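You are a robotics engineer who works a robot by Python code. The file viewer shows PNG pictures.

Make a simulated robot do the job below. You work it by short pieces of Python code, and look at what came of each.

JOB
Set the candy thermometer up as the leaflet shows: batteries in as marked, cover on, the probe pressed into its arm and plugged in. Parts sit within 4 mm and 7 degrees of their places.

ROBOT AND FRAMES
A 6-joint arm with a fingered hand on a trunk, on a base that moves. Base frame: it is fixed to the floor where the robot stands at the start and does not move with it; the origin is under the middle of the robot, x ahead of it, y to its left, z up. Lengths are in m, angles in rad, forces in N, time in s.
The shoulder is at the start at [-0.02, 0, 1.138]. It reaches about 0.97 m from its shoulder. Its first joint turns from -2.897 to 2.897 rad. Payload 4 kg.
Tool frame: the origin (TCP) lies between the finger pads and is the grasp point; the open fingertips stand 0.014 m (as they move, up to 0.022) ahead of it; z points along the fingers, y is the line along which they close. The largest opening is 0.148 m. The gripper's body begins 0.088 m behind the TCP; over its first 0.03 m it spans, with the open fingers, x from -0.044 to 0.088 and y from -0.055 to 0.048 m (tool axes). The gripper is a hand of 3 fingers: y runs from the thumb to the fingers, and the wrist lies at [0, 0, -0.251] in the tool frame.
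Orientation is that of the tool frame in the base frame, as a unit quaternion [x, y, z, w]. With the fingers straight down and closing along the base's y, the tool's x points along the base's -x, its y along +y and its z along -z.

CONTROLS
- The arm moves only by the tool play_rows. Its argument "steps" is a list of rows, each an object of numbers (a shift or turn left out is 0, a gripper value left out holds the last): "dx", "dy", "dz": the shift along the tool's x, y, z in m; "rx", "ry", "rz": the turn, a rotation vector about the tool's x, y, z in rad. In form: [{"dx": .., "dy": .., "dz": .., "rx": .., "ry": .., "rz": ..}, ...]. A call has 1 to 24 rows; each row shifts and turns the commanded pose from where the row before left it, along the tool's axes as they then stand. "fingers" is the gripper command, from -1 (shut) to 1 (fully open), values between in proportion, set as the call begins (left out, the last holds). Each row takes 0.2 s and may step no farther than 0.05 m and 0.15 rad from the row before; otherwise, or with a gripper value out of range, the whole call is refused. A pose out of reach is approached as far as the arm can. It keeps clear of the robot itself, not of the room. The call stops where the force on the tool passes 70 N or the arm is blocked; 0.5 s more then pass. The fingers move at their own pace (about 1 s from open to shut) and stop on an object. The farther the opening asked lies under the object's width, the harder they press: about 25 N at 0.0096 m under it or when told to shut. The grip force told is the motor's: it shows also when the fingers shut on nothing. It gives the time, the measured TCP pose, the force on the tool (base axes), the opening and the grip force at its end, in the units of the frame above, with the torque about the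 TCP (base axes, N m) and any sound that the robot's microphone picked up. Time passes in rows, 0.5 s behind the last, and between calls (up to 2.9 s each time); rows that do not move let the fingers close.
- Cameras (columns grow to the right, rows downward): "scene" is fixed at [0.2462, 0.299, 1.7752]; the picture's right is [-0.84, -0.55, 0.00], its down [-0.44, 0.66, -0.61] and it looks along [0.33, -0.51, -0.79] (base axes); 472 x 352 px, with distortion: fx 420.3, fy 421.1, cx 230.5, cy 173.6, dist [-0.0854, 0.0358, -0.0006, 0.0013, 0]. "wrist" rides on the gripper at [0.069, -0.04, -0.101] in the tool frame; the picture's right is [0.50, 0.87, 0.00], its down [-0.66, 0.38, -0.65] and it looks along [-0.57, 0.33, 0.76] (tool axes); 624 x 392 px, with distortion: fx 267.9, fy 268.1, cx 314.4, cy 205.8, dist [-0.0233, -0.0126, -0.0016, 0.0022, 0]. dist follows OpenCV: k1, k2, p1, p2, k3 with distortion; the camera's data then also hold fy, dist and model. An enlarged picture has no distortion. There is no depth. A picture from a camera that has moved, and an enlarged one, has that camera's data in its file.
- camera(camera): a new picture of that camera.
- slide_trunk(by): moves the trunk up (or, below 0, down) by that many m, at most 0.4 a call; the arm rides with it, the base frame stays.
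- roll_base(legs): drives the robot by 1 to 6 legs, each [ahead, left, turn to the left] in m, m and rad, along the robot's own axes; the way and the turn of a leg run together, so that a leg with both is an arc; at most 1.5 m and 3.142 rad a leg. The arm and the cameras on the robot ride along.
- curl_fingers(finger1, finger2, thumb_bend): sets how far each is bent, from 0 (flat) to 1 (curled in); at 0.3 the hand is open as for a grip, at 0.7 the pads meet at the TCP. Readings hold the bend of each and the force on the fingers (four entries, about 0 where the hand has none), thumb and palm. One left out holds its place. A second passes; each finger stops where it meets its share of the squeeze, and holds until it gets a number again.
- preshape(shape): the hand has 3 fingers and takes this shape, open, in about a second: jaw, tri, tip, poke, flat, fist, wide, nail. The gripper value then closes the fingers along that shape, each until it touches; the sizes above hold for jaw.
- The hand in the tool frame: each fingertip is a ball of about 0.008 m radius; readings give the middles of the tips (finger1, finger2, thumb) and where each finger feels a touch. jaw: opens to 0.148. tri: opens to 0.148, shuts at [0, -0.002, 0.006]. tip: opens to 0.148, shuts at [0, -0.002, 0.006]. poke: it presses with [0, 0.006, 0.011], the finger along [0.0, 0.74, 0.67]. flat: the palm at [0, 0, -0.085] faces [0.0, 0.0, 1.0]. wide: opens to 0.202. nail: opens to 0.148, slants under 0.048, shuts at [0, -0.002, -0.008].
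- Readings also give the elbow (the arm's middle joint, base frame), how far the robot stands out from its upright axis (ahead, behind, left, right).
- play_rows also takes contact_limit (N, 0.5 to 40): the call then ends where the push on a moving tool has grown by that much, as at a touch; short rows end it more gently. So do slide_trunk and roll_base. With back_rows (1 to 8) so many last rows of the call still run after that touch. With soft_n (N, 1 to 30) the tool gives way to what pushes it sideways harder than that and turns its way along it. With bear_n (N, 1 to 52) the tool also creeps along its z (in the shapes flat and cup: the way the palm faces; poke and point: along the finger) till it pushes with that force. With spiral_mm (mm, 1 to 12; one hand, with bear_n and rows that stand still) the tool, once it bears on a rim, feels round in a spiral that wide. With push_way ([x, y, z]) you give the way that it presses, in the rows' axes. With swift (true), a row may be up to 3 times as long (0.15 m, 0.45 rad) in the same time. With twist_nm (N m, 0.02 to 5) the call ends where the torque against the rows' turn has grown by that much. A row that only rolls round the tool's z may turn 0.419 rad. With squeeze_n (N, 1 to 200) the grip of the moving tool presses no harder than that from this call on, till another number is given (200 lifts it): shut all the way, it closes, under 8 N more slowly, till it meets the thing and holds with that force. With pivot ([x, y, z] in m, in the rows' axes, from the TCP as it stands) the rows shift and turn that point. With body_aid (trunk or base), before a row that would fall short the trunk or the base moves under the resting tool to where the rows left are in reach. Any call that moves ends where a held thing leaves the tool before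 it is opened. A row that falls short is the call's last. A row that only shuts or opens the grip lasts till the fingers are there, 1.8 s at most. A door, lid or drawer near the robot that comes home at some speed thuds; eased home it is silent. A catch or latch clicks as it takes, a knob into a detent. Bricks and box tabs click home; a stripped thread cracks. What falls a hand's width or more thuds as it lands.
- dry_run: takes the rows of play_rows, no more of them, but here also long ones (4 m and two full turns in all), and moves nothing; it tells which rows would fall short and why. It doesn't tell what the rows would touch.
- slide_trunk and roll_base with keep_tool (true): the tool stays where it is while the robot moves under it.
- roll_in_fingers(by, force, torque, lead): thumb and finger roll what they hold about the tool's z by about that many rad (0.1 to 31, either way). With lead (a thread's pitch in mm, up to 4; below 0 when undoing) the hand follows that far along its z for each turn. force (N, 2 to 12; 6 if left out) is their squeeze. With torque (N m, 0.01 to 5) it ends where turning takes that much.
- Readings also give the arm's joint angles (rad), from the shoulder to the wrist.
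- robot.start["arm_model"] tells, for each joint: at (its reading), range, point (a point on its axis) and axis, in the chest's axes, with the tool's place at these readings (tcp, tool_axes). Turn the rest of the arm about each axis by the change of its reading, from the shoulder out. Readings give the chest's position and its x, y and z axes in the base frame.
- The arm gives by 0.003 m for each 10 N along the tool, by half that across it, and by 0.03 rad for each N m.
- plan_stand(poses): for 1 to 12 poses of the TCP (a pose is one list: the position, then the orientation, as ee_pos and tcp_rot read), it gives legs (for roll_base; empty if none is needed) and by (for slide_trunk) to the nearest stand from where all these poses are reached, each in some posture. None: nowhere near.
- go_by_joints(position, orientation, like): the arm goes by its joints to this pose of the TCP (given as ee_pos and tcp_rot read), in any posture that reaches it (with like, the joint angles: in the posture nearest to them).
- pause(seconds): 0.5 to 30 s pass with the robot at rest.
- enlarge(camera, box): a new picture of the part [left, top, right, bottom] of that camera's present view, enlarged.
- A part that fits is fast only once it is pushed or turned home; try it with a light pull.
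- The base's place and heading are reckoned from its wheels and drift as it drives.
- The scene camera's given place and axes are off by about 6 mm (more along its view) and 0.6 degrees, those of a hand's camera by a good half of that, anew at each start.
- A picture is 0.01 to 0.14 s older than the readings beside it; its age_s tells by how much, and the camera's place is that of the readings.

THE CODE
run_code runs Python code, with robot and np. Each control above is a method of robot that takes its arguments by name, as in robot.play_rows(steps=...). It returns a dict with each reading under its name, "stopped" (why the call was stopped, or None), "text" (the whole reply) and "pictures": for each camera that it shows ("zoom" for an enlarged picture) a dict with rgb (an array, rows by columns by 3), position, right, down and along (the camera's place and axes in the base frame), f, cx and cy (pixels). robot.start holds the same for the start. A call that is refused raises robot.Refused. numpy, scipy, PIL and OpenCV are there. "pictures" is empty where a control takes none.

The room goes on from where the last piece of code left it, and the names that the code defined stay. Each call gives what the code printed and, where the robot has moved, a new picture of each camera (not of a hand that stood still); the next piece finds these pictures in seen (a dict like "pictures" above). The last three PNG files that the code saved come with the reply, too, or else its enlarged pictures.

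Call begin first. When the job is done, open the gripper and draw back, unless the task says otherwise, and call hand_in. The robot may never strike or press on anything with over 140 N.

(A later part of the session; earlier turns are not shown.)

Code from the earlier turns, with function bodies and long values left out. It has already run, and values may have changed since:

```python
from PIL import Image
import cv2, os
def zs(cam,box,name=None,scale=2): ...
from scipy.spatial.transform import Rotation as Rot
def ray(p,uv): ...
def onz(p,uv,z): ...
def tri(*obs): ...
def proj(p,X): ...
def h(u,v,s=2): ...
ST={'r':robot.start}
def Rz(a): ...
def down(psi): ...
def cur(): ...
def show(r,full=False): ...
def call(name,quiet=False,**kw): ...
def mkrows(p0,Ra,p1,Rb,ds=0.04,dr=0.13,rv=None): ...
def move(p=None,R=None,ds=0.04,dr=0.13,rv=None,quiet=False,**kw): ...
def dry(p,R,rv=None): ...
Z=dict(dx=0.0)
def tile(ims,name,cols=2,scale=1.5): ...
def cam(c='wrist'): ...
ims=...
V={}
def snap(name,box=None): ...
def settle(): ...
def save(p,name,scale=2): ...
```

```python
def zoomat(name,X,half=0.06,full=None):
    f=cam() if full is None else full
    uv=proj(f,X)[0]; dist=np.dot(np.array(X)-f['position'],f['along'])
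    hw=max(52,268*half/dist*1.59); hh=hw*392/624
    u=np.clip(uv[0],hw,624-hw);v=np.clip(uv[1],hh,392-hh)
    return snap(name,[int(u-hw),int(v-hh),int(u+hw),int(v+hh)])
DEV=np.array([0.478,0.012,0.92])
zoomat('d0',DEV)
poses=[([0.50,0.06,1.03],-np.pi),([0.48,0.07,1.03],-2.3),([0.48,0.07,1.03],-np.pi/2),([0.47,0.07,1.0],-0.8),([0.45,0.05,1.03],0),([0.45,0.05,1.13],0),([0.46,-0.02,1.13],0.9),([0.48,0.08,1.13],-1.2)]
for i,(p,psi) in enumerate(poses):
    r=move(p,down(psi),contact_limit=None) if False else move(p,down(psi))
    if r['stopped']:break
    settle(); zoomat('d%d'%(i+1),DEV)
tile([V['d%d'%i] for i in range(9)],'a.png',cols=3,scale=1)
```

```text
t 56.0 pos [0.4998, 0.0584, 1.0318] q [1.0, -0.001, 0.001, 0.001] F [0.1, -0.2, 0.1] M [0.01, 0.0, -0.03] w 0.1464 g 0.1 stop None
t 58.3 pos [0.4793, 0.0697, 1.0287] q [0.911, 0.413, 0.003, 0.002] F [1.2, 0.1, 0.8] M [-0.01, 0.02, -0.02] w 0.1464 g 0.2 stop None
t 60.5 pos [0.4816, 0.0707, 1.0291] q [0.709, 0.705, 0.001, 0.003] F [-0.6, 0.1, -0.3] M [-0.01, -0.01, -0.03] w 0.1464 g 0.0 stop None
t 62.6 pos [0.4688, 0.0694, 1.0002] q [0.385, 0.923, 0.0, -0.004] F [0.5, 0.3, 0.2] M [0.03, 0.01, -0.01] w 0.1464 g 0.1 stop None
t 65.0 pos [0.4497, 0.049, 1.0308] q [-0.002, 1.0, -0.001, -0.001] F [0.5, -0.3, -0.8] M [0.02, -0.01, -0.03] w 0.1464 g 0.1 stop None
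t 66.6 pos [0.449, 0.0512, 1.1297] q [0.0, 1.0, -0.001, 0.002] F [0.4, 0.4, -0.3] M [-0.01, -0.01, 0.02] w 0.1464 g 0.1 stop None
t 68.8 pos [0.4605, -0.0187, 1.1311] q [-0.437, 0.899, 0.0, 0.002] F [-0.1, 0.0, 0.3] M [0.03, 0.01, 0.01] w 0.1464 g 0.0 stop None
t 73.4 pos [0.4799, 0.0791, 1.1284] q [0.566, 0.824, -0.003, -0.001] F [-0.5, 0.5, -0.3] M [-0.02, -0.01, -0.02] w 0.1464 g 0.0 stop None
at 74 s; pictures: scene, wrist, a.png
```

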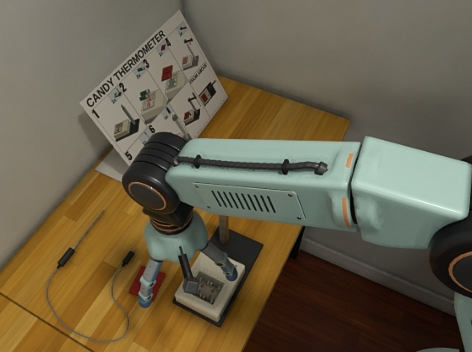

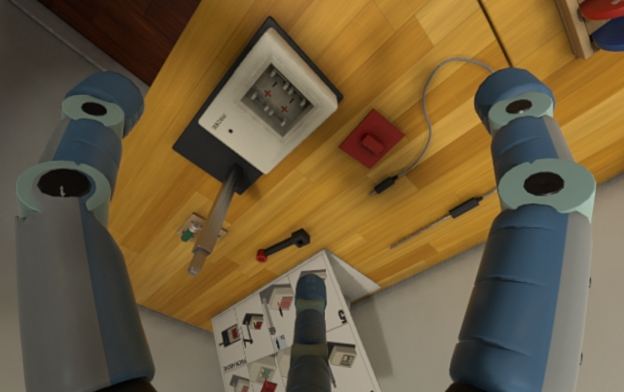

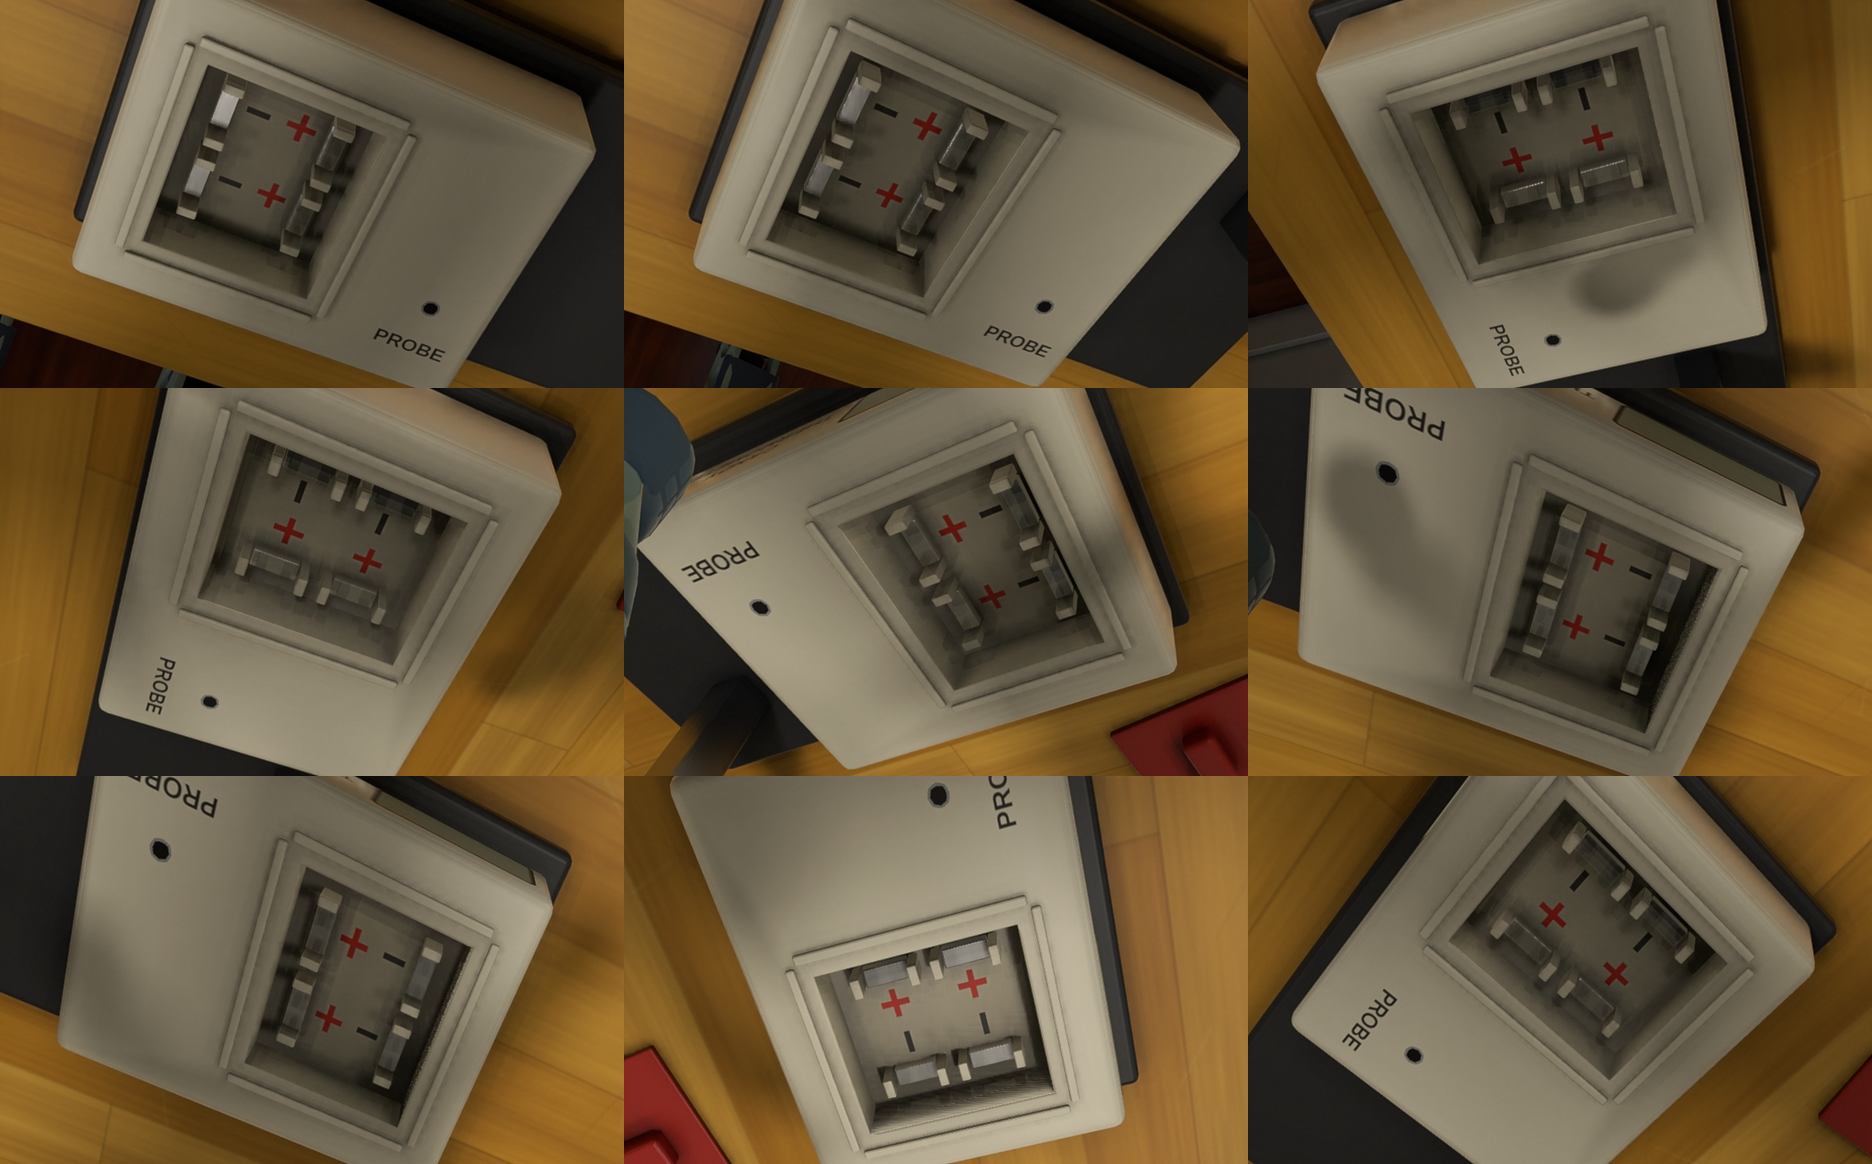

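```python
from scipy.optimize import least_squares
from scipy import ndimage as ndi
seeds={0:[(430,308),(270,195),(301,128),(230,182),(258,113)],1:[(1044,306),(888,195),(926,126),(849,182),(886,111)],2:[(1552,340),(1516,160),(1597,138),(1500,122),(1584,98)],
3:[(209,701),(288,530),(367,560),(300,491),(381,524)],4:[(760,607),(952,528),(992,596),(990,512),(1028,582)],5:[(1387,473),(1599,556),(1575,627),(1640,572),(1614,640)],
6:[(160,850),(354,943),(328,1018),(394,960),(367,1033)],7:[(938,795),(972,983),(895,1002),(984,1022),(909,1041)],8:[(1413,1055),(1552,914),(1615,974),(1578,880),(1642,942)]}
H=max(V['d%d'%i]['rgb'].shape[0] for i in range(9)); print(H)
def blob(p,uv,kind,r=20):
    im=p['rgb'].astype(float);u,v=int(uv[0]),int(uv[1])
    u0,v0=max(0,u-r),max(0,v-r)
    w=im[v0:v+r+1,u0:u+r+1]
    if kind=='red': s=(w[...,0]-w[...,1])/(w.sum(2)+10)
    else: s=-w.sum(2)
    cval=s[v-v0-1:v-v0+2,u-u0-1:u-u0+2].mean(); bg=np.median(s)
    m=s>(cval+bg)/2; L,n=ndi.label(m); k=L[v-v0,u-u0]
    yy,xx=np.nonzero(L==k)
    return np.array([xx.mean()+u0,yy.mean()+v0])
OBS=[]
for i,ss in seeds.items():
    for j,(u,v) in enumerate(ss):
        uv=(u-624*(i%3),v-H*(i//3)); b_=blob(V['d%d'%i],uv,'red' if j in(1,2) else 'dark')
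        if np.linalg.norm(b_-uv)>2.5: print('dev',i,j,b_-uv); b_=np.array(uv,float)
        OBS.append(('d%d'%i,j,b_))
CAL=np.zeros(6)
def fix(p,cal=None):
    cal=CAL if cal is None else cal
    M=np.stack([p['right'],p['down'],p['along']],1)
    M=Rot.from_matrix(M).as_matrix()
    q=dict(p); q['position']=np.array(p['position'])+M@cal[:3]
    M2=M@Rot.from_rotvec(cal[3:]).as_matrix()
    q['right'],q['down'],q['along']=M2.T
    return q
def resid(x):
    cal=x[:6];P=x[6:].reshape(-1,3);o=[]
    for n,j,uv in OBS:
        q=fix(V[n],cal); d=np.dot(P[j]-q['position'],q['along'])
        o+=list((proj(q,P[j])[0]-uv)/q['f']*d*1000)
    return np.r_[o,cal[:3]/0.004*0.4,cal[3:]/0.006*0.4]
P0=np.array([tri(*[(V[n],uv) for n,jj,uv in OBS if jj==j])[0] for j in range(5)])
print(P0, np.std(resid(np.r_[np.zeros(6),P0.ravel()])))
s=least_squares(resid,np.r_[np.zeros(6),P0.ravel()],x_scale=0.001)
print(s.x[:6],'\n',s.x[6:].reshape(-1,3),np.std(s.fun)); print(s.fun[:-6].reshape(9,-1).round(2))
print(np.sqrt(np.diag(np.linalg.inv(s.jac.T@s.jac)))*0.4)
```

```text
388
[[ 0.4657 -0.0397  0.9303]
 [ 0.4658  0.0194  0.9088]
 [ 0.4919  0.022   0.9087]
 [ 0.4638  0.0332  0.9087]
 [ 0.4899  0.0358  0.9086]] 1.171394880401223
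[ 0.0015  0.0063  0.001   0.0064  0.0016 -0.0019] 
 [[ 0.4673 -0.0369  0.9391]
 [ 0.4671  0.0207  0.9188]
 [ 0.4924  0.0233  0.9187]
 [ 0.4651  0.034   0.9188]
 [ 0.4904  0.0367  0.9188]] 0.4685344116244181
[[-0.38 -0.22 -0.33  0.08 -0.32  0.03 -0.32  0.05 -0.33  0.02]
 [-0.3  -0.7  -0.27 -0.58 -0.31 -0.63 -0.26 -0.57 -0.28 -0.65]
 [-0.28  0.78 -0.3   0.62 -0.37  0.63 -0.26  0.68 -0.32  0.65]
 [ 0.75  0.12  0.66 -0.08  0.63 -0.11  0.64 -0.07  0.6  -0.09]
 [-0.98  0.62 -0.75  0.41 -0.69  0.58 -0.7   0.35 -0.64  0.51]
 [ 0.88 -0.57  0.75 -0.43  0.71 -0.36  0.7  -0.48  0.63 -0.41]
 [-0.37  0.38 -0.5   0.45 -0.48  0.47 -0.42  0.49 -0.53  0.44]
 [ 0.59 -0.43  0.42 -0.38  0.49 -0.5   0.38 -0.33  0.5  -0.36]
 [ 0.49 -0.04  0.31 -0.04  0.18 -0.08  0.23 -0.06  0.16 -0.13]]
[0.0004 0.0026 0.003  0.0011 0.0016 0.0024 0.0003 0.0003 0.004  0.0002 0.0002 0.004  0.0002 0.0002 0.004  0.0002 0.0002 0.004  0.0001 0.0001 0.004 ]
at 74 s; pictures: none, as the robot has not moved
```

```python
CAL=s.x[:6].copy(); PT=s.x[6:].reshape(-1,3).copy()
def lean(psi,az,ang):
    # tool down with yaw psi, then hand body leaned toward azimuth az by ang
    ax=np.array([-np.sin(az),np.cos(az),0]); return Rot.from_rotvec(ax*ang)*down(psi)
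poses=[([0.47,0.10,1.04],lean(-1.05,np.pi/2,0.55)),([0.44,0.07,1.04],lean(-0.5,np.pi,0.5)),([0.45,0.07,1.05],lean(-2.0,np.pi,0.5)),([0.46,0.07,1.07],lean(-3.0,np.pi*0.9,0.6)),([0.50,0.09,1.05],lean(-2.5,np.pi*0.4,0.45)),([0.48,0.07,1.05],lean(-1.57,0,0.3))]
names=[]
for i,(p,R) in enumerate(poses):
    r=move(p,R)
    if r['stopped']:break
    settle(); zoomat('e%d'%i,DEV); names.append('e%d'%i)
ims=[]
for n in names:
    im=V[n]['rgb'].copy()
    for uv in proj(fix(V[n]),PT): cv2.circle(im,(int(uv[0]),int(uv[1])),2,(0,255,255),-1)
    ims.append(im)
tile(ims,'a.png',cols=3,scale=1)
```

```text
t 75.4 pos [0.4717, 0.1001, 1.0409] q [0.482, 0.833, -0.235, 0.138] F [-0.3, -1.4, -0.4] M [-0.03, 0.02, 0.01] w 0.1464 g 0.0 stop None
t 77.8 pos [0.4389, 0.0708, 1.0405] q [0.239, 0.938, 0.063, 0.242] F [-0.4, 0.6, -0.4] M [0.02, 0.01, 0.0] w 0.1464 g 0.0 stop None
t 81.0 pos [0.4498, 0.0685, 1.0502] q [0.815, 0.525, 0.206, 0.132] F [0.1, 0.5, 0.6] M [-0.04, 0.03, 0.03] w 0.1464 g 0.0 stop None
t 83.5 pos [0.4597, 0.0692, 1.0694] q [0.953, 0.066, 0.275, 0.112] F [0.2, 0.2, -0.2] M [0.02, 0.01, -0.02] w 0.1464 g 0.0 stop None
t 86.1 pos [0.4996, 0.0925, 1.051] q [0.925, 0.307, -0.133, 0.179] F [-0.1, -0.4, 0.1] M [0.01, -0.02, 0.0] w 0.1464 g 0.0 stop None
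t 88.8 pos [0.4817, 0.0693, 1.0506] q [0.699, 0.7, -0.105, -0.106] F [-0.9, -0.1, 0.5] M [0.0, 0.01, 0.0] w 0.1464 g 0.1 stop None
at 89 s; pictures: scene, wrist, a.png
```

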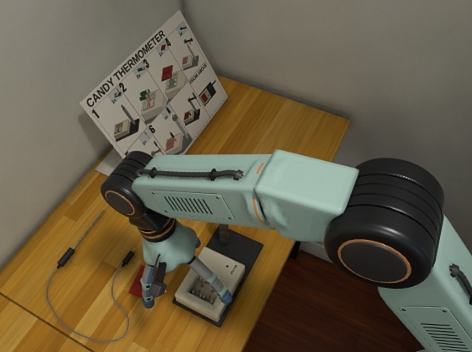

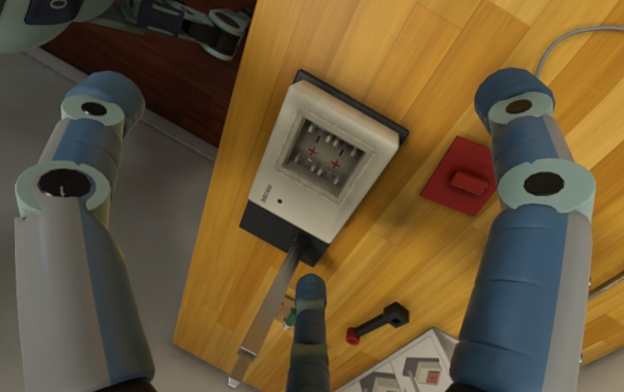

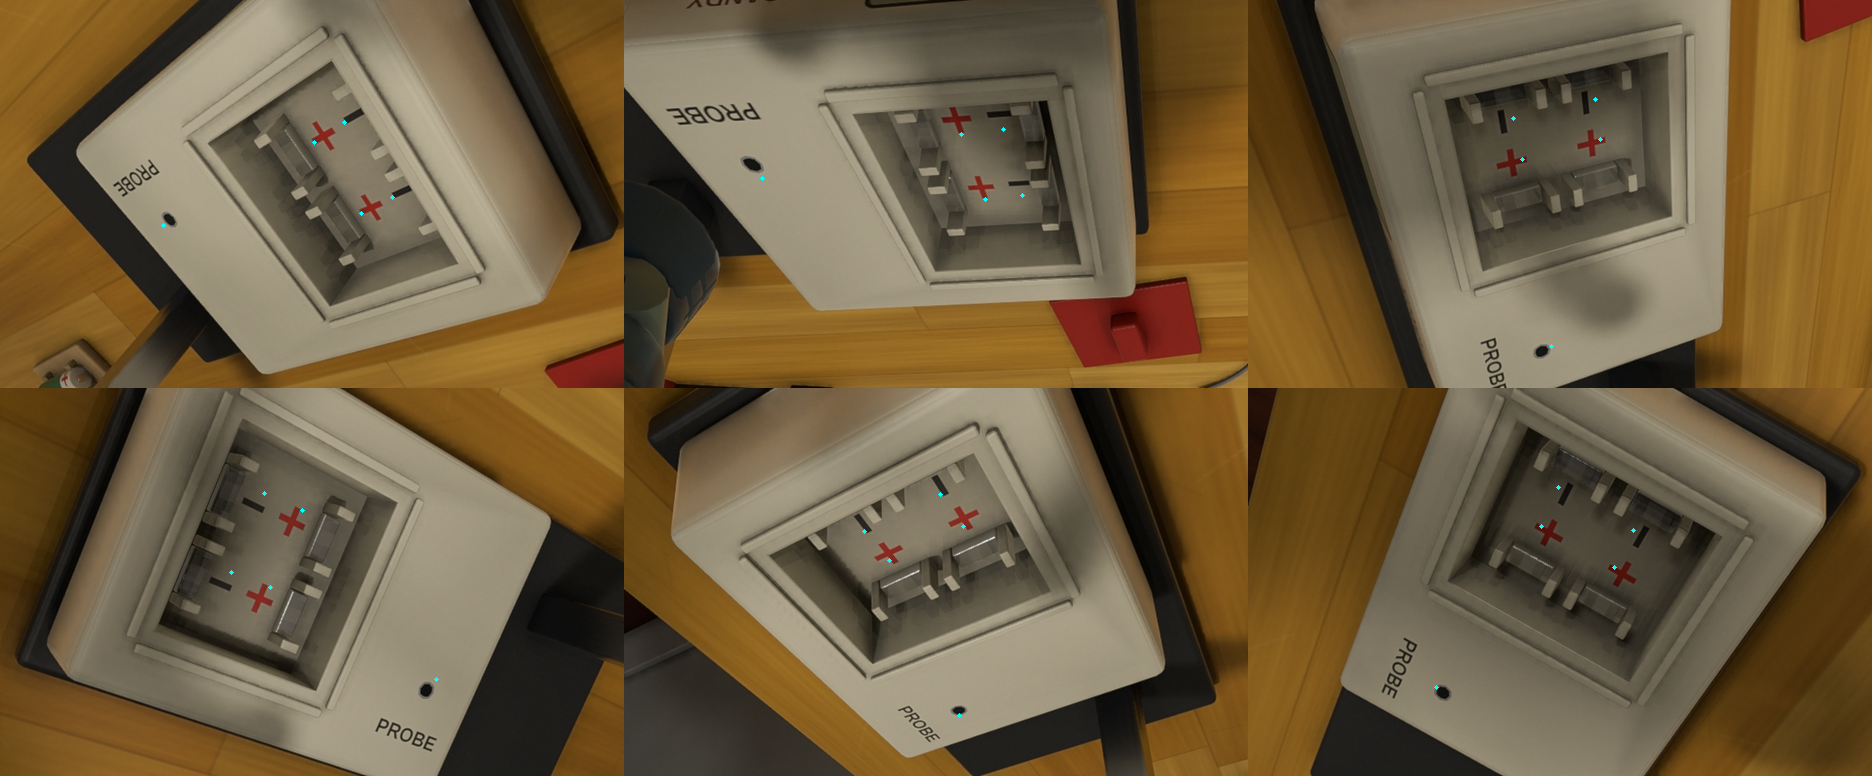

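```python
seeds2={0:[(169,219),(323,135),(371,208)],1:[(751,164),(956,120),(981,187)],2:[(1541,351),(1511,162),(1591,143)],3:[(426,690),(259,598),(291,521)],4:[(959,710),(888,553),(963,517)],5:[(1443,692),(1549,532),(1622,574)]}
for i,ss in seeds2.items():
    for j,(u,v) in enumerate(ss):
        uv=(u-624*(i%3),v-388*(i//3)); b_=blob(V['e%d'%i],uv,'red' if j in(1,2) else 'dark')
        if np.linalg.norm(b_-uv)>2.5: print('dev',i,j,b_-uv); b_=np.array(uv,float)
        OBS.append(('e%d'%i,j,b_))
OBS=[o for o in OBS if o[1]<3]
s=least_squares(resid,np.r_[CAL,PT[:3].ravel()],x_scale=0.001)
print(s.x[:6],'\n',s.x[6:].reshape(-1,3),np.std(s.fun)); print(s.fun[:-6].reshape(15,-1).round(2))
print(np.sqrt(np.diag(np.linalg.inv(s.jac.T@s.jac)))*0.8)
CAL=s.x[:6].copy(); PT=s.x[6:].reshape(-1,3).copy()
save(V['d3'],'a.png');save(V['d5'],'b.png');save(V['e3'],'c.png')
```

```text
[0.0015 0.0014 0.0073 0.007  0.0001 0.0022] 
 [[ 0.4669 -0.0368  0.9317]
 [ 0.467   0.0206  0.9114]
 [ 0.4923  0.0231  0.9114]] 0.49700033414907174
[[-0.26  0.18 -0.18  0.47 -0.15  0.42]
 [-0.15 -0.55 -0.13 -0.47 -0.14 -0.55]
 [-0.32  1.   -0.32  0.77 -0.35  0.77]
 [ 0.49  0.33  0.49  0.05  0.49  0.04]
 [-1.36  0.78 -0.97  0.53 -0.91  0.76]
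 [ 0.66 -0.72  0.61 -0.5   0.54 -0.37]
 [-0.59  0.17 -0.73  0.32 -0.73  0.38]
 [ 0.8  -0.57  0.54 -0.49  0.57 -0.59]
 [ 0.13  0.05  0.01  0.06 -0.13  0.04]
 [ 0.73  0.27  0.55  0.17  0.48  0.08]
 [ 0.87  0.55  0.51  0.62  0.53  0.76]
 [-0.55 -0.54 -0.49 -0.42 -0.67 -0.36]
 [ 0.2  -0.23  0.27 -0.13  0.23 -0.14]
 [-0.12 -0.39 -0.11 -0.45 -0.06 -0.54]
 [ 0.02 -0.5  -0.09 -0.48 -0.19 -0.58]]
[0.0008 0.0008 0.0012 0.0026 0.003  0.0033 0.0004 0.0006 0.0007 0.0002 0.0003 0.0008 0.0003 0.0003 0.0008]
at 89 s; pictures: a.png, b.png, c.png
```

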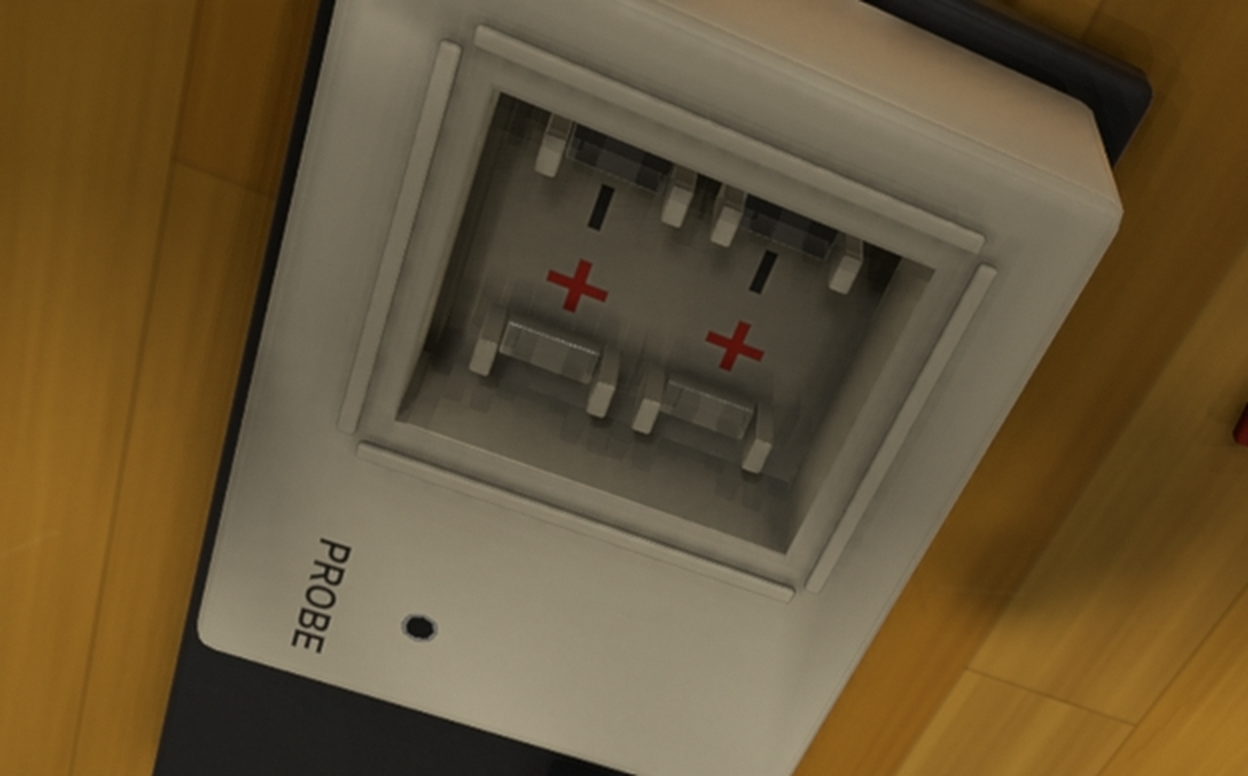

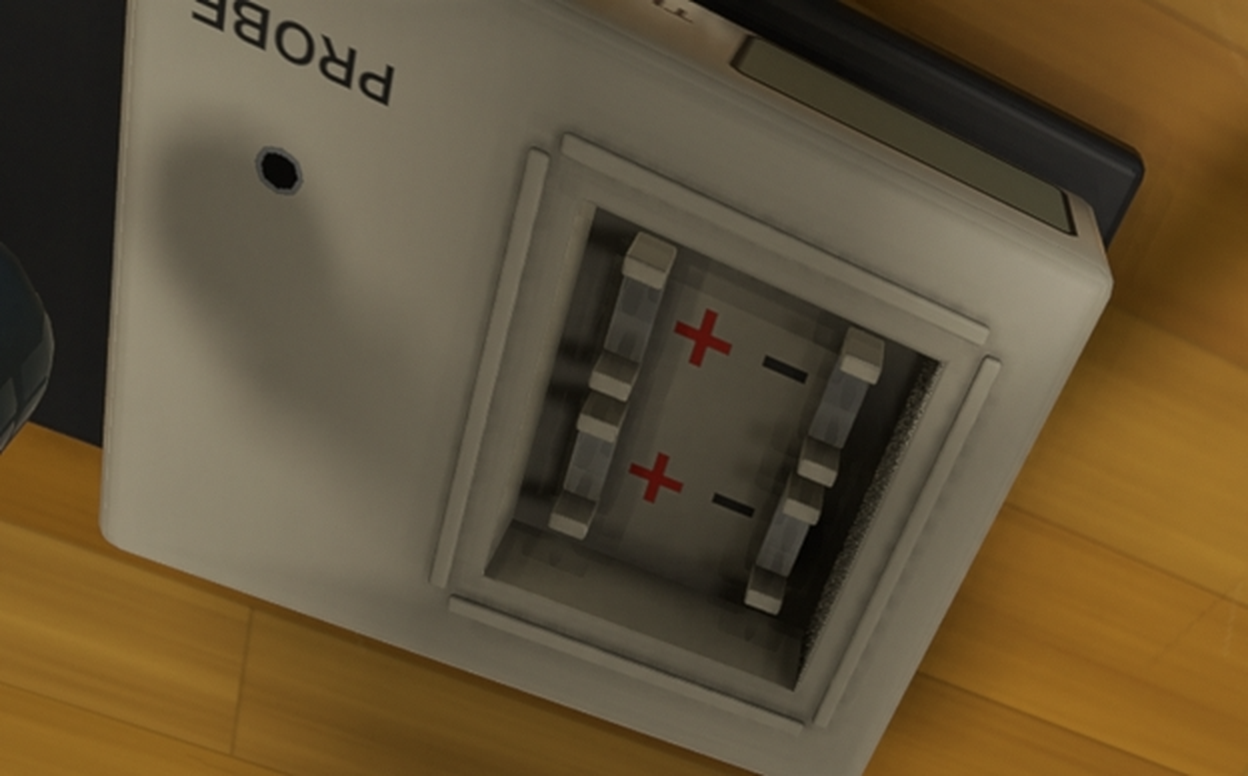

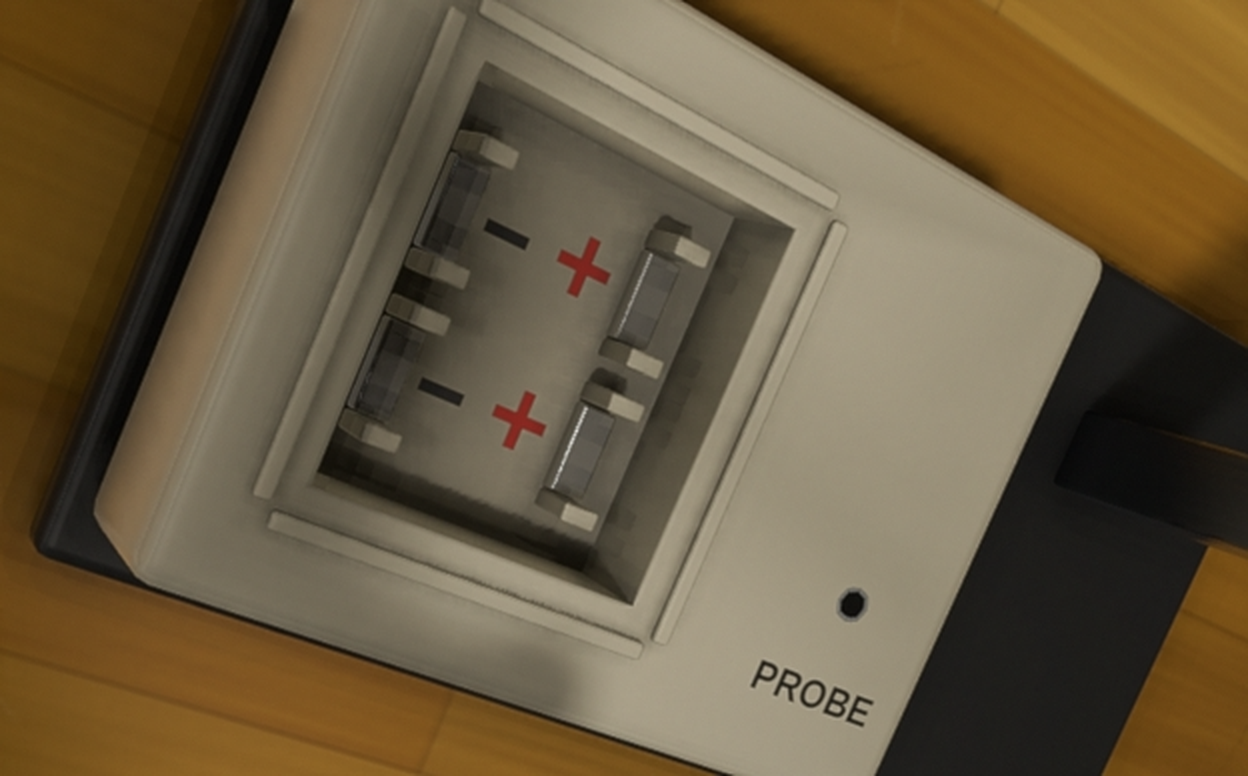

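```python
def T(*obs,s=2):
    return tri(*[(fix(V[n]),h(*uv,s)) for n,uv in obs])
F={'c1':[(499,92),(941,362),(315,485)],'c2':[(936,269),(796,690),(484,61)],'c3':[(786,553),(485,575),(794,229)],'c4':[(397,420),(595,207),(634,604)],
'Ao+':[(483,358),(645,268),(580,515)],'Ai+':[(600,400),(610,381),(626,407)],'Bi+':[(646,416),(597,428),(645,365)],'Bo+':[(756,456),(569,524),(692,252)],'Ao-':[(549,160),(859,368),(383,437)],'Bo-':[(843,277),(763,601),(502,155)],
'rail+y a':[(479,35),(993,361),(262,494)],'rail+y b':[(980,242),(820,724),(458,10)],'rail-y a':[(360,448),(540,152),(660,640)],'rail-y b':[(792,595),(439,585),(840,225)],'rail-x a':[(451,44),(986,337),(272,519)],'rail+x b':[(812,590),(452,604),(835,200)],
'padA+':[(550,350),(635,318),(590,452)]}
G={}
for k,v in F.items():
    G[k],e=T(*zip(['d3','d5','e3'],v)); print(k,G[k],e)
BC=np.mean([G[k] for k in['c1','c2','c3','c4']],0)
ex=(G['c2']-G['c1']+G['c3']-G['c4']);ey=(G['c1']-G['c4']+G['c2']-G['c3'])
print(BC,np.arctan2(ex[1],ex[0]),np.arctan2(-ey[0],ey[1]), np.arctan2(*(PT[2]-PT[1])[[1,0]]))
DY=0.1; RD=Rz(DY)
for k in G: print(k,(RD.inv().apply(G[k]-BC)*1000).round(1))
print((RD.inv().apply(PT-BC)*1000).round(1))
```

```text
c1 [0.4455 0.051  0.932 ] [0.0001 0.0006 0.0006]
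c2 [0.5058 0.0574 0.932 ] [0.0001 0.0004 0.0005]
c3 [0.5111 0.005  0.9317] [0.0003 0.0005 0.0001]
c4 [0.4504 0.0005 0.9343] [0.0003 0.0001 0.0003]
Ao+ [0.4583 0.009  0.9225] [0.0003 0.0003 0.0003]
Ai+ [0.4762 0.0107 0.9223] [0.0003 0.0004 0.0003]
Bi+ [0.4833 0.0118 0.9233] [0.0004 0.0007 0.0004]
Bo+ [0.5013 0.0134 0.9228] [0.0003 0.0004 0.0003]
Ao- [0.4551 0.0424 0.9236] [0.0004 0.0006 0.0006]
Bo- [0.4977 0.0466 0.9237] [0.0002 0.0004 0.0003]
rail+y a [0.4411 0.0571 0.9335] [0.0003 0.0007 0.0006]
rail+y b [0.509  0.0639 0.933 ] [0.0005 0.0007 0.0005]
rail-y a [ 0.4475 -0.0078  0.9329] [0.0005 0.0007 0.0003]
rail-y b [ 0.5153 -0.0007  0.9335] [0.0004 0.0006 0.0002]
rail-x a [0.4387 0.0544 0.9337] [0.0004 0.0008 0.0005]
rail+x b [0.5176 0.0021 0.9336] [0.0004 0.0004 0.0003]
padA+ [0.4676 0.0103 0.9163] [0.0011 0.0007 0.0004]
[0.4782 0.0285 0.9325] 0.0903856406300548 0.09901046265168807 0.09871442328986578
c1 [-30.3  25.7  -0.5]
c2 [30.3 26.1 -0.5]
c3 [ 30.4 -26.7  -0.8]
c4 [-30.5 -25.1   1.8]
Ao+ [-21.7 -17.4 -10. ]
Ai+ [ -3.8 -17.5 -10.2]
Bi+ [  3.4 -17.1  -9.2]
Bo+ [ 21.4 -17.3  -9.7]
Ao- [-21.7  16.1  -8.9]
Bo- [21.3 16.1 -8.8]
rail+y a [-34.   32.2   1. ]
rail+y b [34.1 32.2  0.5]
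rail-y a [-34.1 -33.    0.4]
rail-y b [ 34.  -32.7   1. ]
rail-x a [-36.7  29.8   1.2]
rail+x b [ 36.5 -30.2   1.1]
padA+ [-12.4 -17.  -16.2]
[[-17.8 -63.9  -0.8]
 [-12.   -6.7 -21.1]
 [ 13.4  -6.7 -21.1]]
at 89 s; pictures: none, as the robot has not moved
```

```python
BC=np.array([0.4782,0.0281,0.9318])
move([0.48,0.07,1.14],down(-np.pi/2),quiet=True)
move([0.52,-0.27,1.14],down(-np.pi/2))
TR=np.array([0.565,-0.265,0.885])
poses=[([0.55,-0.27,0.98],down(-np.pi/2)),([0.55,-0.28,0.98],down(-0.3)),([0.56,-0.28,0.98],down(-2.8))]
for i,(p,R) in enumerate(poses):
    r=move(p,R)
    if r['stopped']:break
    settle(); zoomat('t%d'%i,TR,0.05); save(V['t%d'%i],'abc'[i]+'.png')
```

```text
t 92.6 pos [0.521, -0.2705, 1.142] q [0.706, 0.708, 0.0, -0.001] F [0.0, -1.0, 0.9] M [0.02, 0.02, -0.02] w 0.1464 g 0.0 stop None
t 93.9 pos [0.55, -0.2707, 0.9784] q [0.707, 0.707, -0.003, 0.0] F [1.4, -0.8, -0.4] M [0.0, 0.0, -0.04] w 0.1464 g 0.1 stop None
t 97.0 pos [0.552, -0.2819, 0.9796] q [0.148, 0.989, -0.002, 0.003] F [0.0, -0.1, 0.4] M [0.0, 0.01, 0.0] w 0.1464 g 0.1 stop None
t 101.9 pos [0.5589, -0.2795, 0.9786] q [0.986, 0.167, 0.001, 0.0] F [-1.1, 0.7, 0.3] M [-0.01, -0.02, 0.01] w 0.1464 g 0.1 stop None
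at 102 s; pictures: scene, wrist, a.png, b.png, c.png
```

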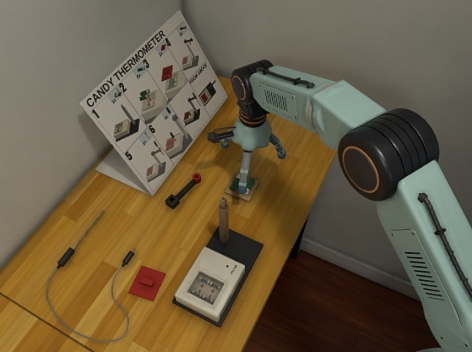

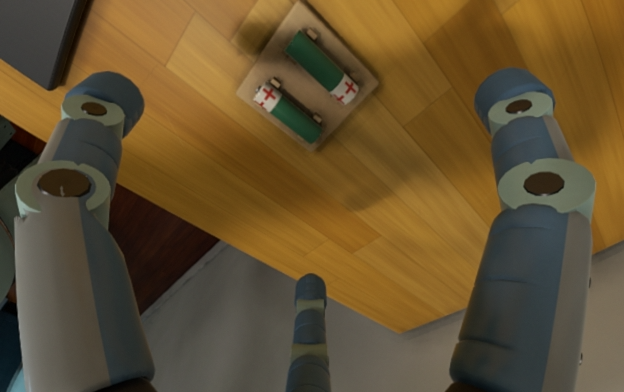

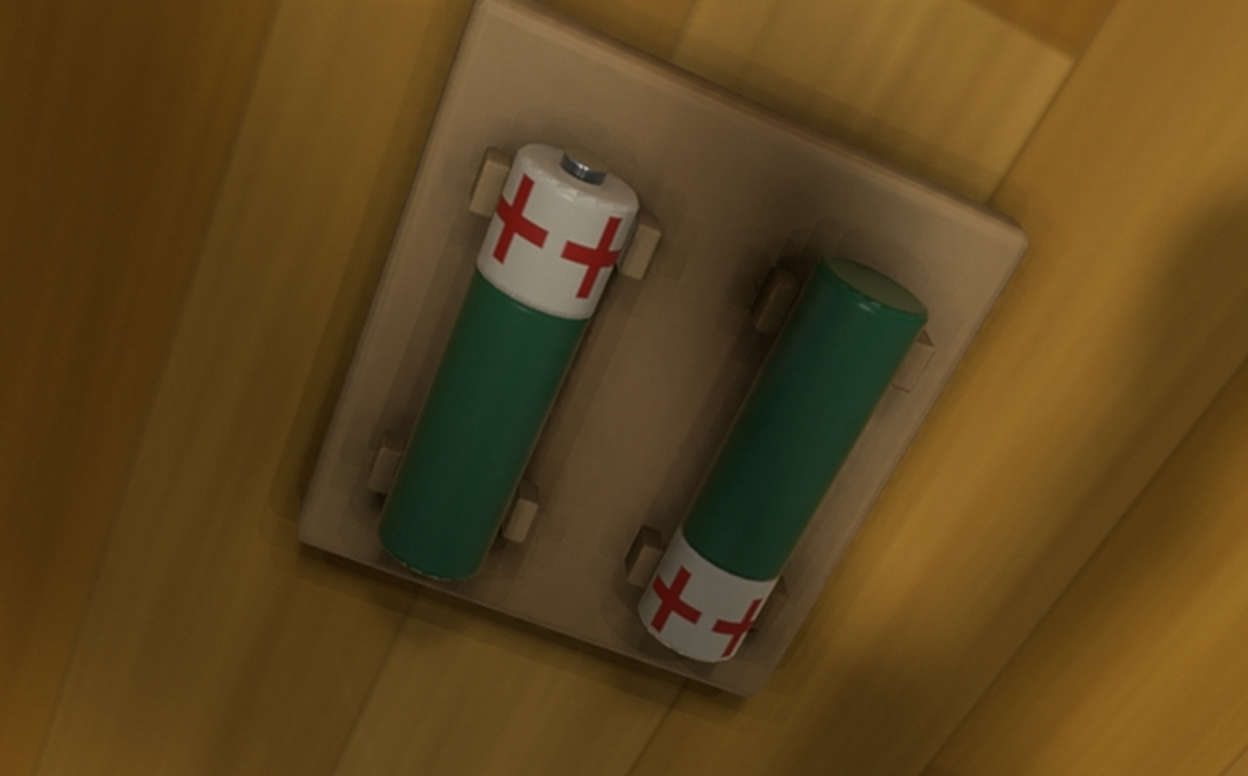

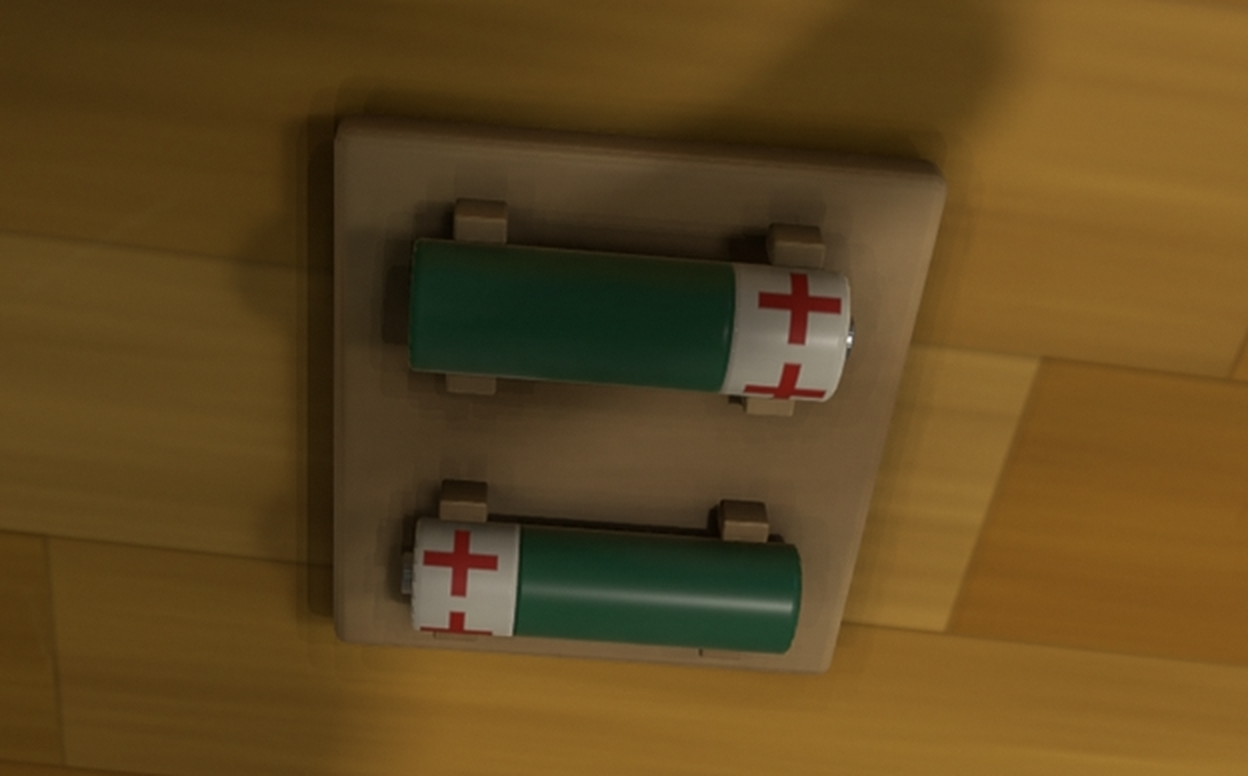

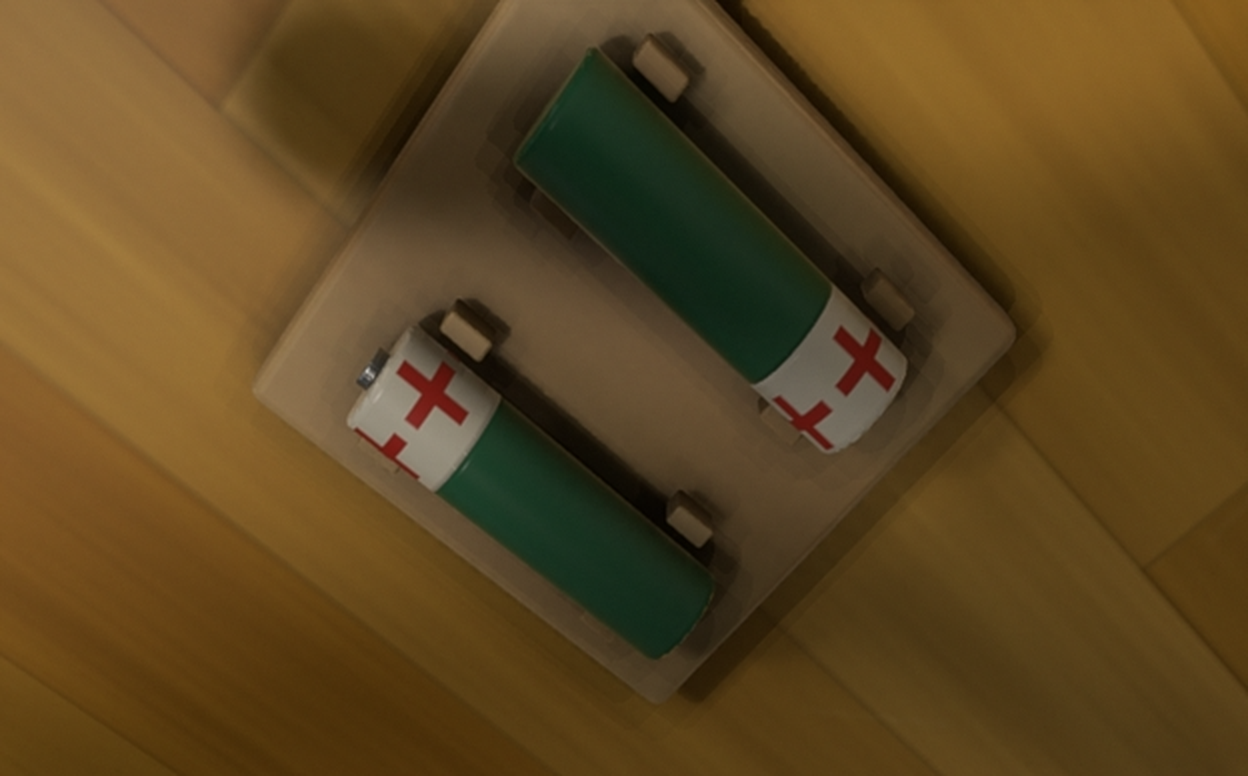

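```python
for k,o in {'chN+':[('t0',(640,250)),('t1',(770,405)),('t2',(465,335))],'chN-':[('t0',(520,520)),('t1',(470,383)),('t2',(690,522))],'chF+':[('t0',(644,567)),('t1',(463,505))],
 'tr++':[('t0',(1025,240)),('t1',(830,670))],'tr+-':[('t0',(750,692)),('t1',(338,640)),('t2',(1010,335))],'tr--':[('t0',(300,535)),('t1',(339,138)),('t2',(655,700))],
 'nubN':[('t0',(586,160)),('t1',(853,338)),('t2',(368,366))],'table':[('t0',(1075,63)),('t1',(948,630))],'table2':[('t0',(706,0)),('t1',(1043,356))]}.items():
    print(k,*T(*o))
def cylfit(obs,c0,yaw0,r0,s=2,pitch=False):
    rays=[ray(fix(V[n]),h(*uv,s)) for n,uvs in obs for uv in uvs]
    def f(x):
        a=np.array([np.cos(x[0]),np.sin(x[0]),0]); n=np.array([-a[1],a[0],0]); c=np.array(c0)+n*x[1]+np.array([0,0,x[2]])
        o=[]
        for O,d in rays:
            m=np.cross(a,d); m/=np.linalg.norm(m); o.append(abs(np.dot(O-c,m))-x[3])
        return np.array(o)*1000
    r=least_squares(f,[yaw0,0,0,r0],x_scale=[0.02,.001,.001,.001]); x=r.x
    a=np.array([np.cos(x[0]),np.sin(x[0]),0]); n=np.array([-a[1],a[0],0]); c=np.array(c0)+n*x[1]+np.array([0,0,x[2]])
    print('c',c,'yaw',x[0],'r',x[3],'res',r.fun.round(2)); return c,a,x[3]
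def along(c,a,n,uv,s=2,r=0):
    O,d=ray(fix(V[n]),h(*uv,s))
    # point where ray meets cylinder of radius r (or closest approach)
    w=O-c; dp=d-a*(d@a); wp=w-a*(w@a); A=dp@dp;B=dp@wp;C=wp@wp-r*r; D=B*B-A*C
    t=(-B-np.sqrt(max(D,0)))/A
    return (O+d*t-c)@a
cN,aN,rN=cylfit([('t0',[(476,268),(382,522),(588,320),(478,570)]),('t1',[(420,239),(736,263),(415,369),(722,392)]),('t2',[(501,400),(712,570),(438,492),(650,657)])],[0.55,-0.265,0.888],1.6,0.007)
cF,aF,rF=cylfit([('t0',[(820,263),(680,528),(927,322),(780,577)]),('t1',[(521,524),(795,544),(514,636),(788,653)]),('t2',[(595,48),(832,285),(516,165),(753,385)])],[0.58,-0.265,0.888],1.6,0.007)
print('N',along(cN,aN,'t1',(410,305),r=rN),along(cN,aN,'t1',(847,335),r=rN),along(cN,aN,'t1',(854,338),r=0.002),along(cN,aN,'t2',(368,366),r=0.002),along(cN,aN,'t2',(694,632),r=rN))
print('F',along(cF,aF,'t1',(801,598),r=rF),along(cF,aF,'t1',(413,575),r=rF),along(cF,aF,'t1',(401,572),r=0.002),along(cF,aF,'t2',(552,106),r=rF),along(cF,aF,'t2',(885,418),r=rF))
```

```text
chN+ [ 0.5573 -0.2479  0.8967] [0.0013 0.0014 0.0005]
chN- [ 0.5626 -0.283   0.8963] [0.0014 0.0014 0.0008]
chF+ [ 0.579  -0.2809  0.8967] [0.0008 0.0008]
tr++ [ 0.596  -0.2262  0.8912] [0.0009 0.0009]
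tr+- [ 0.606  -0.2925  0.8902] [0.0013 0.0016 0.0008]
tr-- [ 0.5402 -0.302   0.8902] [0.0014 0.0018 0.001 ]
nubN [ 0.5466 -0.2423  0.899 ] [0.0013 0.0011 0.0003]
table [ 0.5907 -0.2097  0.8839] [0.0007 0.0007]
table2 [ 0.5454 -0.2226  0.9027] [0.0017 0.0017]
c [ 0.55   -0.265   0.8989] yaw 1.7209698584372957 r 0.006840897938092237 res [ 1.32  1.22 -1.18 -1.51 -0.74 -0.85  0.9   1.1   0.17  0.69 -0.55 -0.57]
c [ 0.5854 -0.2642  0.8994] yaw 1.7158678644640917 r 0.006904581346508787 res [ 0.77  1.04 -0.83 -0.8  -0.55 -0.67  0.7   0.55  0.19  0.29 -0.31 -0.38]
N -0.02729306911297963 0.020311041168484277 0.022251506148575153 0.023141266591753938 -0.02625239365787902
F 0.026031449453119984 -0.021516101399354205 -0.023164024034863166 0.027534230314045817 -0.020645175832973924
at 102 s; pictures: none, as the robot has not moved
```

```python
move([0.49,-0.36,0.98],down(-np.pi/2),fingers=-0.6)
move([0.49,-0.36,0.925],down(-np.pi/2))
r=call('play_rows',steps=[dict(dz=0.002)]*22,contact_limit=2.5); show(r,1)
r=call('play_rows',steps=[Z]*3); show(r,1)
snap('touch0')
move(cur()[0]+[0,0,0.03],down(-np.pi/2))
save(V['touch0'],'a.png')
```

```text
t 104.9 pos [0.4895, -0.36, 0.9814] q [0.706, 0.708, 0.001, 0.0] F [-0.1, 0.2, -0.1] M [0.0, 0.01, -0.02] w 0.0282 g 0.0 stop None
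t 105.8 pos [0.4886, -0.3588, 0.9257] q [0.708, 0.706, -0.002, -0.003] F [-0.3, -0.3, -1.1] M [-0.04, 0.03, 0.03] w 0.0305 g 0.0 stop None
t 109.7 pos [0.4907, -0.3605, 0.8966] q [0.709, 0.705, -0.002, -0.001] F [0.0, -0.3, 0.6] M [-0.04, -0.02, 0.02] w 0.0307 g 0.0 stop stopped in row 17: the force on the tool changed by as much as was asked; the commanded pose now lies on the row's line, as far along as the tool got
time: 109.7
ee_pos: [0.4907, -0.3605, 0.8966]
tcp_rot: [0.709, 0.705, -0.002, -0.001]
ft_force: [0.0, -0.3, 0.6]
moment: [-0.04, -0.02, 0.02]
gripper_width: 0.0307
grip_force: 0.0
shape: jaw
bend: [0.62, 0.62, 0.62]
finger forces: [0.0, 0.5, 0.1, 0.1, 0.0, 0.1]
fingertips: [[0.02, 0.012, 0.0045], [-0.0199, 0.0119, 0.0056], [-0.0005, -0.0228, 0.0067]]
touch: [-, [-0.0177, 0.013, 0.0147], -]
joint angles: [0.618, 0.857, 0.0, 1.264, 0.08, 0.929, -0.658]
elbow: [0.2535, -0.1799, 1.3236]
joints allow a turn about the tool's z of: [3.665, -2.269]
trunk travel left (down, up): [-0.286, 0.03]
robot x, y, heading: [-0.0027, 0.0004, -0.0]
stands out: [0.551, 0.269, 0.357, 0.421]
chest position: [-0.051, 0.0002, 1.1416]
chest axes: [[0.9929, 0.0, -0.1186], [0.0, 1.0, 0.0], [0.1186, 0.0, 0.9929]]
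stopped in row 17: the force on the tool changed by as much as was asked; the commanded pose now lies on the row's line, as far along as the tool got
t 110.4 pos [0.4907, -0.3606, 0.8971] q [0.709, 0.705, -0.002, -0.001] F [0.1, 0.0, 1.9] M [-0.03, 0.03, 0.03] w 0.0299 g 0.1 stop None
time: 110.4
ee_pos: [0.4907, -0.3606, 0.8971]
tcp_rot: [0.709, 0.705, -0.002, -0.001]
ft_force: [0.1, 0.0, 1.9]
mean force: [-0.08, -0.47, 0.61]
moment: [-0.03, 0.03, 0.03]
gripper_width: 0.0299
grip_force: 0.1
shape: jaw
bend: [0.62, 0.62, 0.62]
finger forces: [0.0, 1.8, 0.0, 0.1, 0.0, 0.0]
fingertips: [[0.02, 0.012, 0.0045], [-0.0199, 0.0108, 0.0062], [-0.0005, -0.0228, 0.0067]]
touch: [-, [-0.018, 0.0125, 0.0156], -]
joint angles: [0.618, 0.857, 0.0, 1.264, 0.08, 0.929, -0.658]
elbow: [0.2548, -0.1795, 1.3228]
joints allow a turn about the tool's z of: [3.665, -2.269]
trunk travel left (down, up): [-0.286, 0.03]
robot x, y, heading: [-0.0027, 0.0004, -0.0]
stands out: [0.551, 0.269, 0.357, 0.42]
chest position: [-0.0511, 0.0002, 1.1416]
chest axes: [[0.993, 0.0, -0.1185], [0.0, 1.0, -0.0001], [0.1185, 0.0001, 0.993]]
t 111.1 pos [0.4903, -0.3607, 0.9252] q [0.706, 0.708, -0.002, -0.001] F [0.3, -0.3, -0.2] M [-0.02, 0.0, 0.0] w 0.0299 g 0.0 stop None
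at 111 s; pictures: scene, wrist, a.png
```

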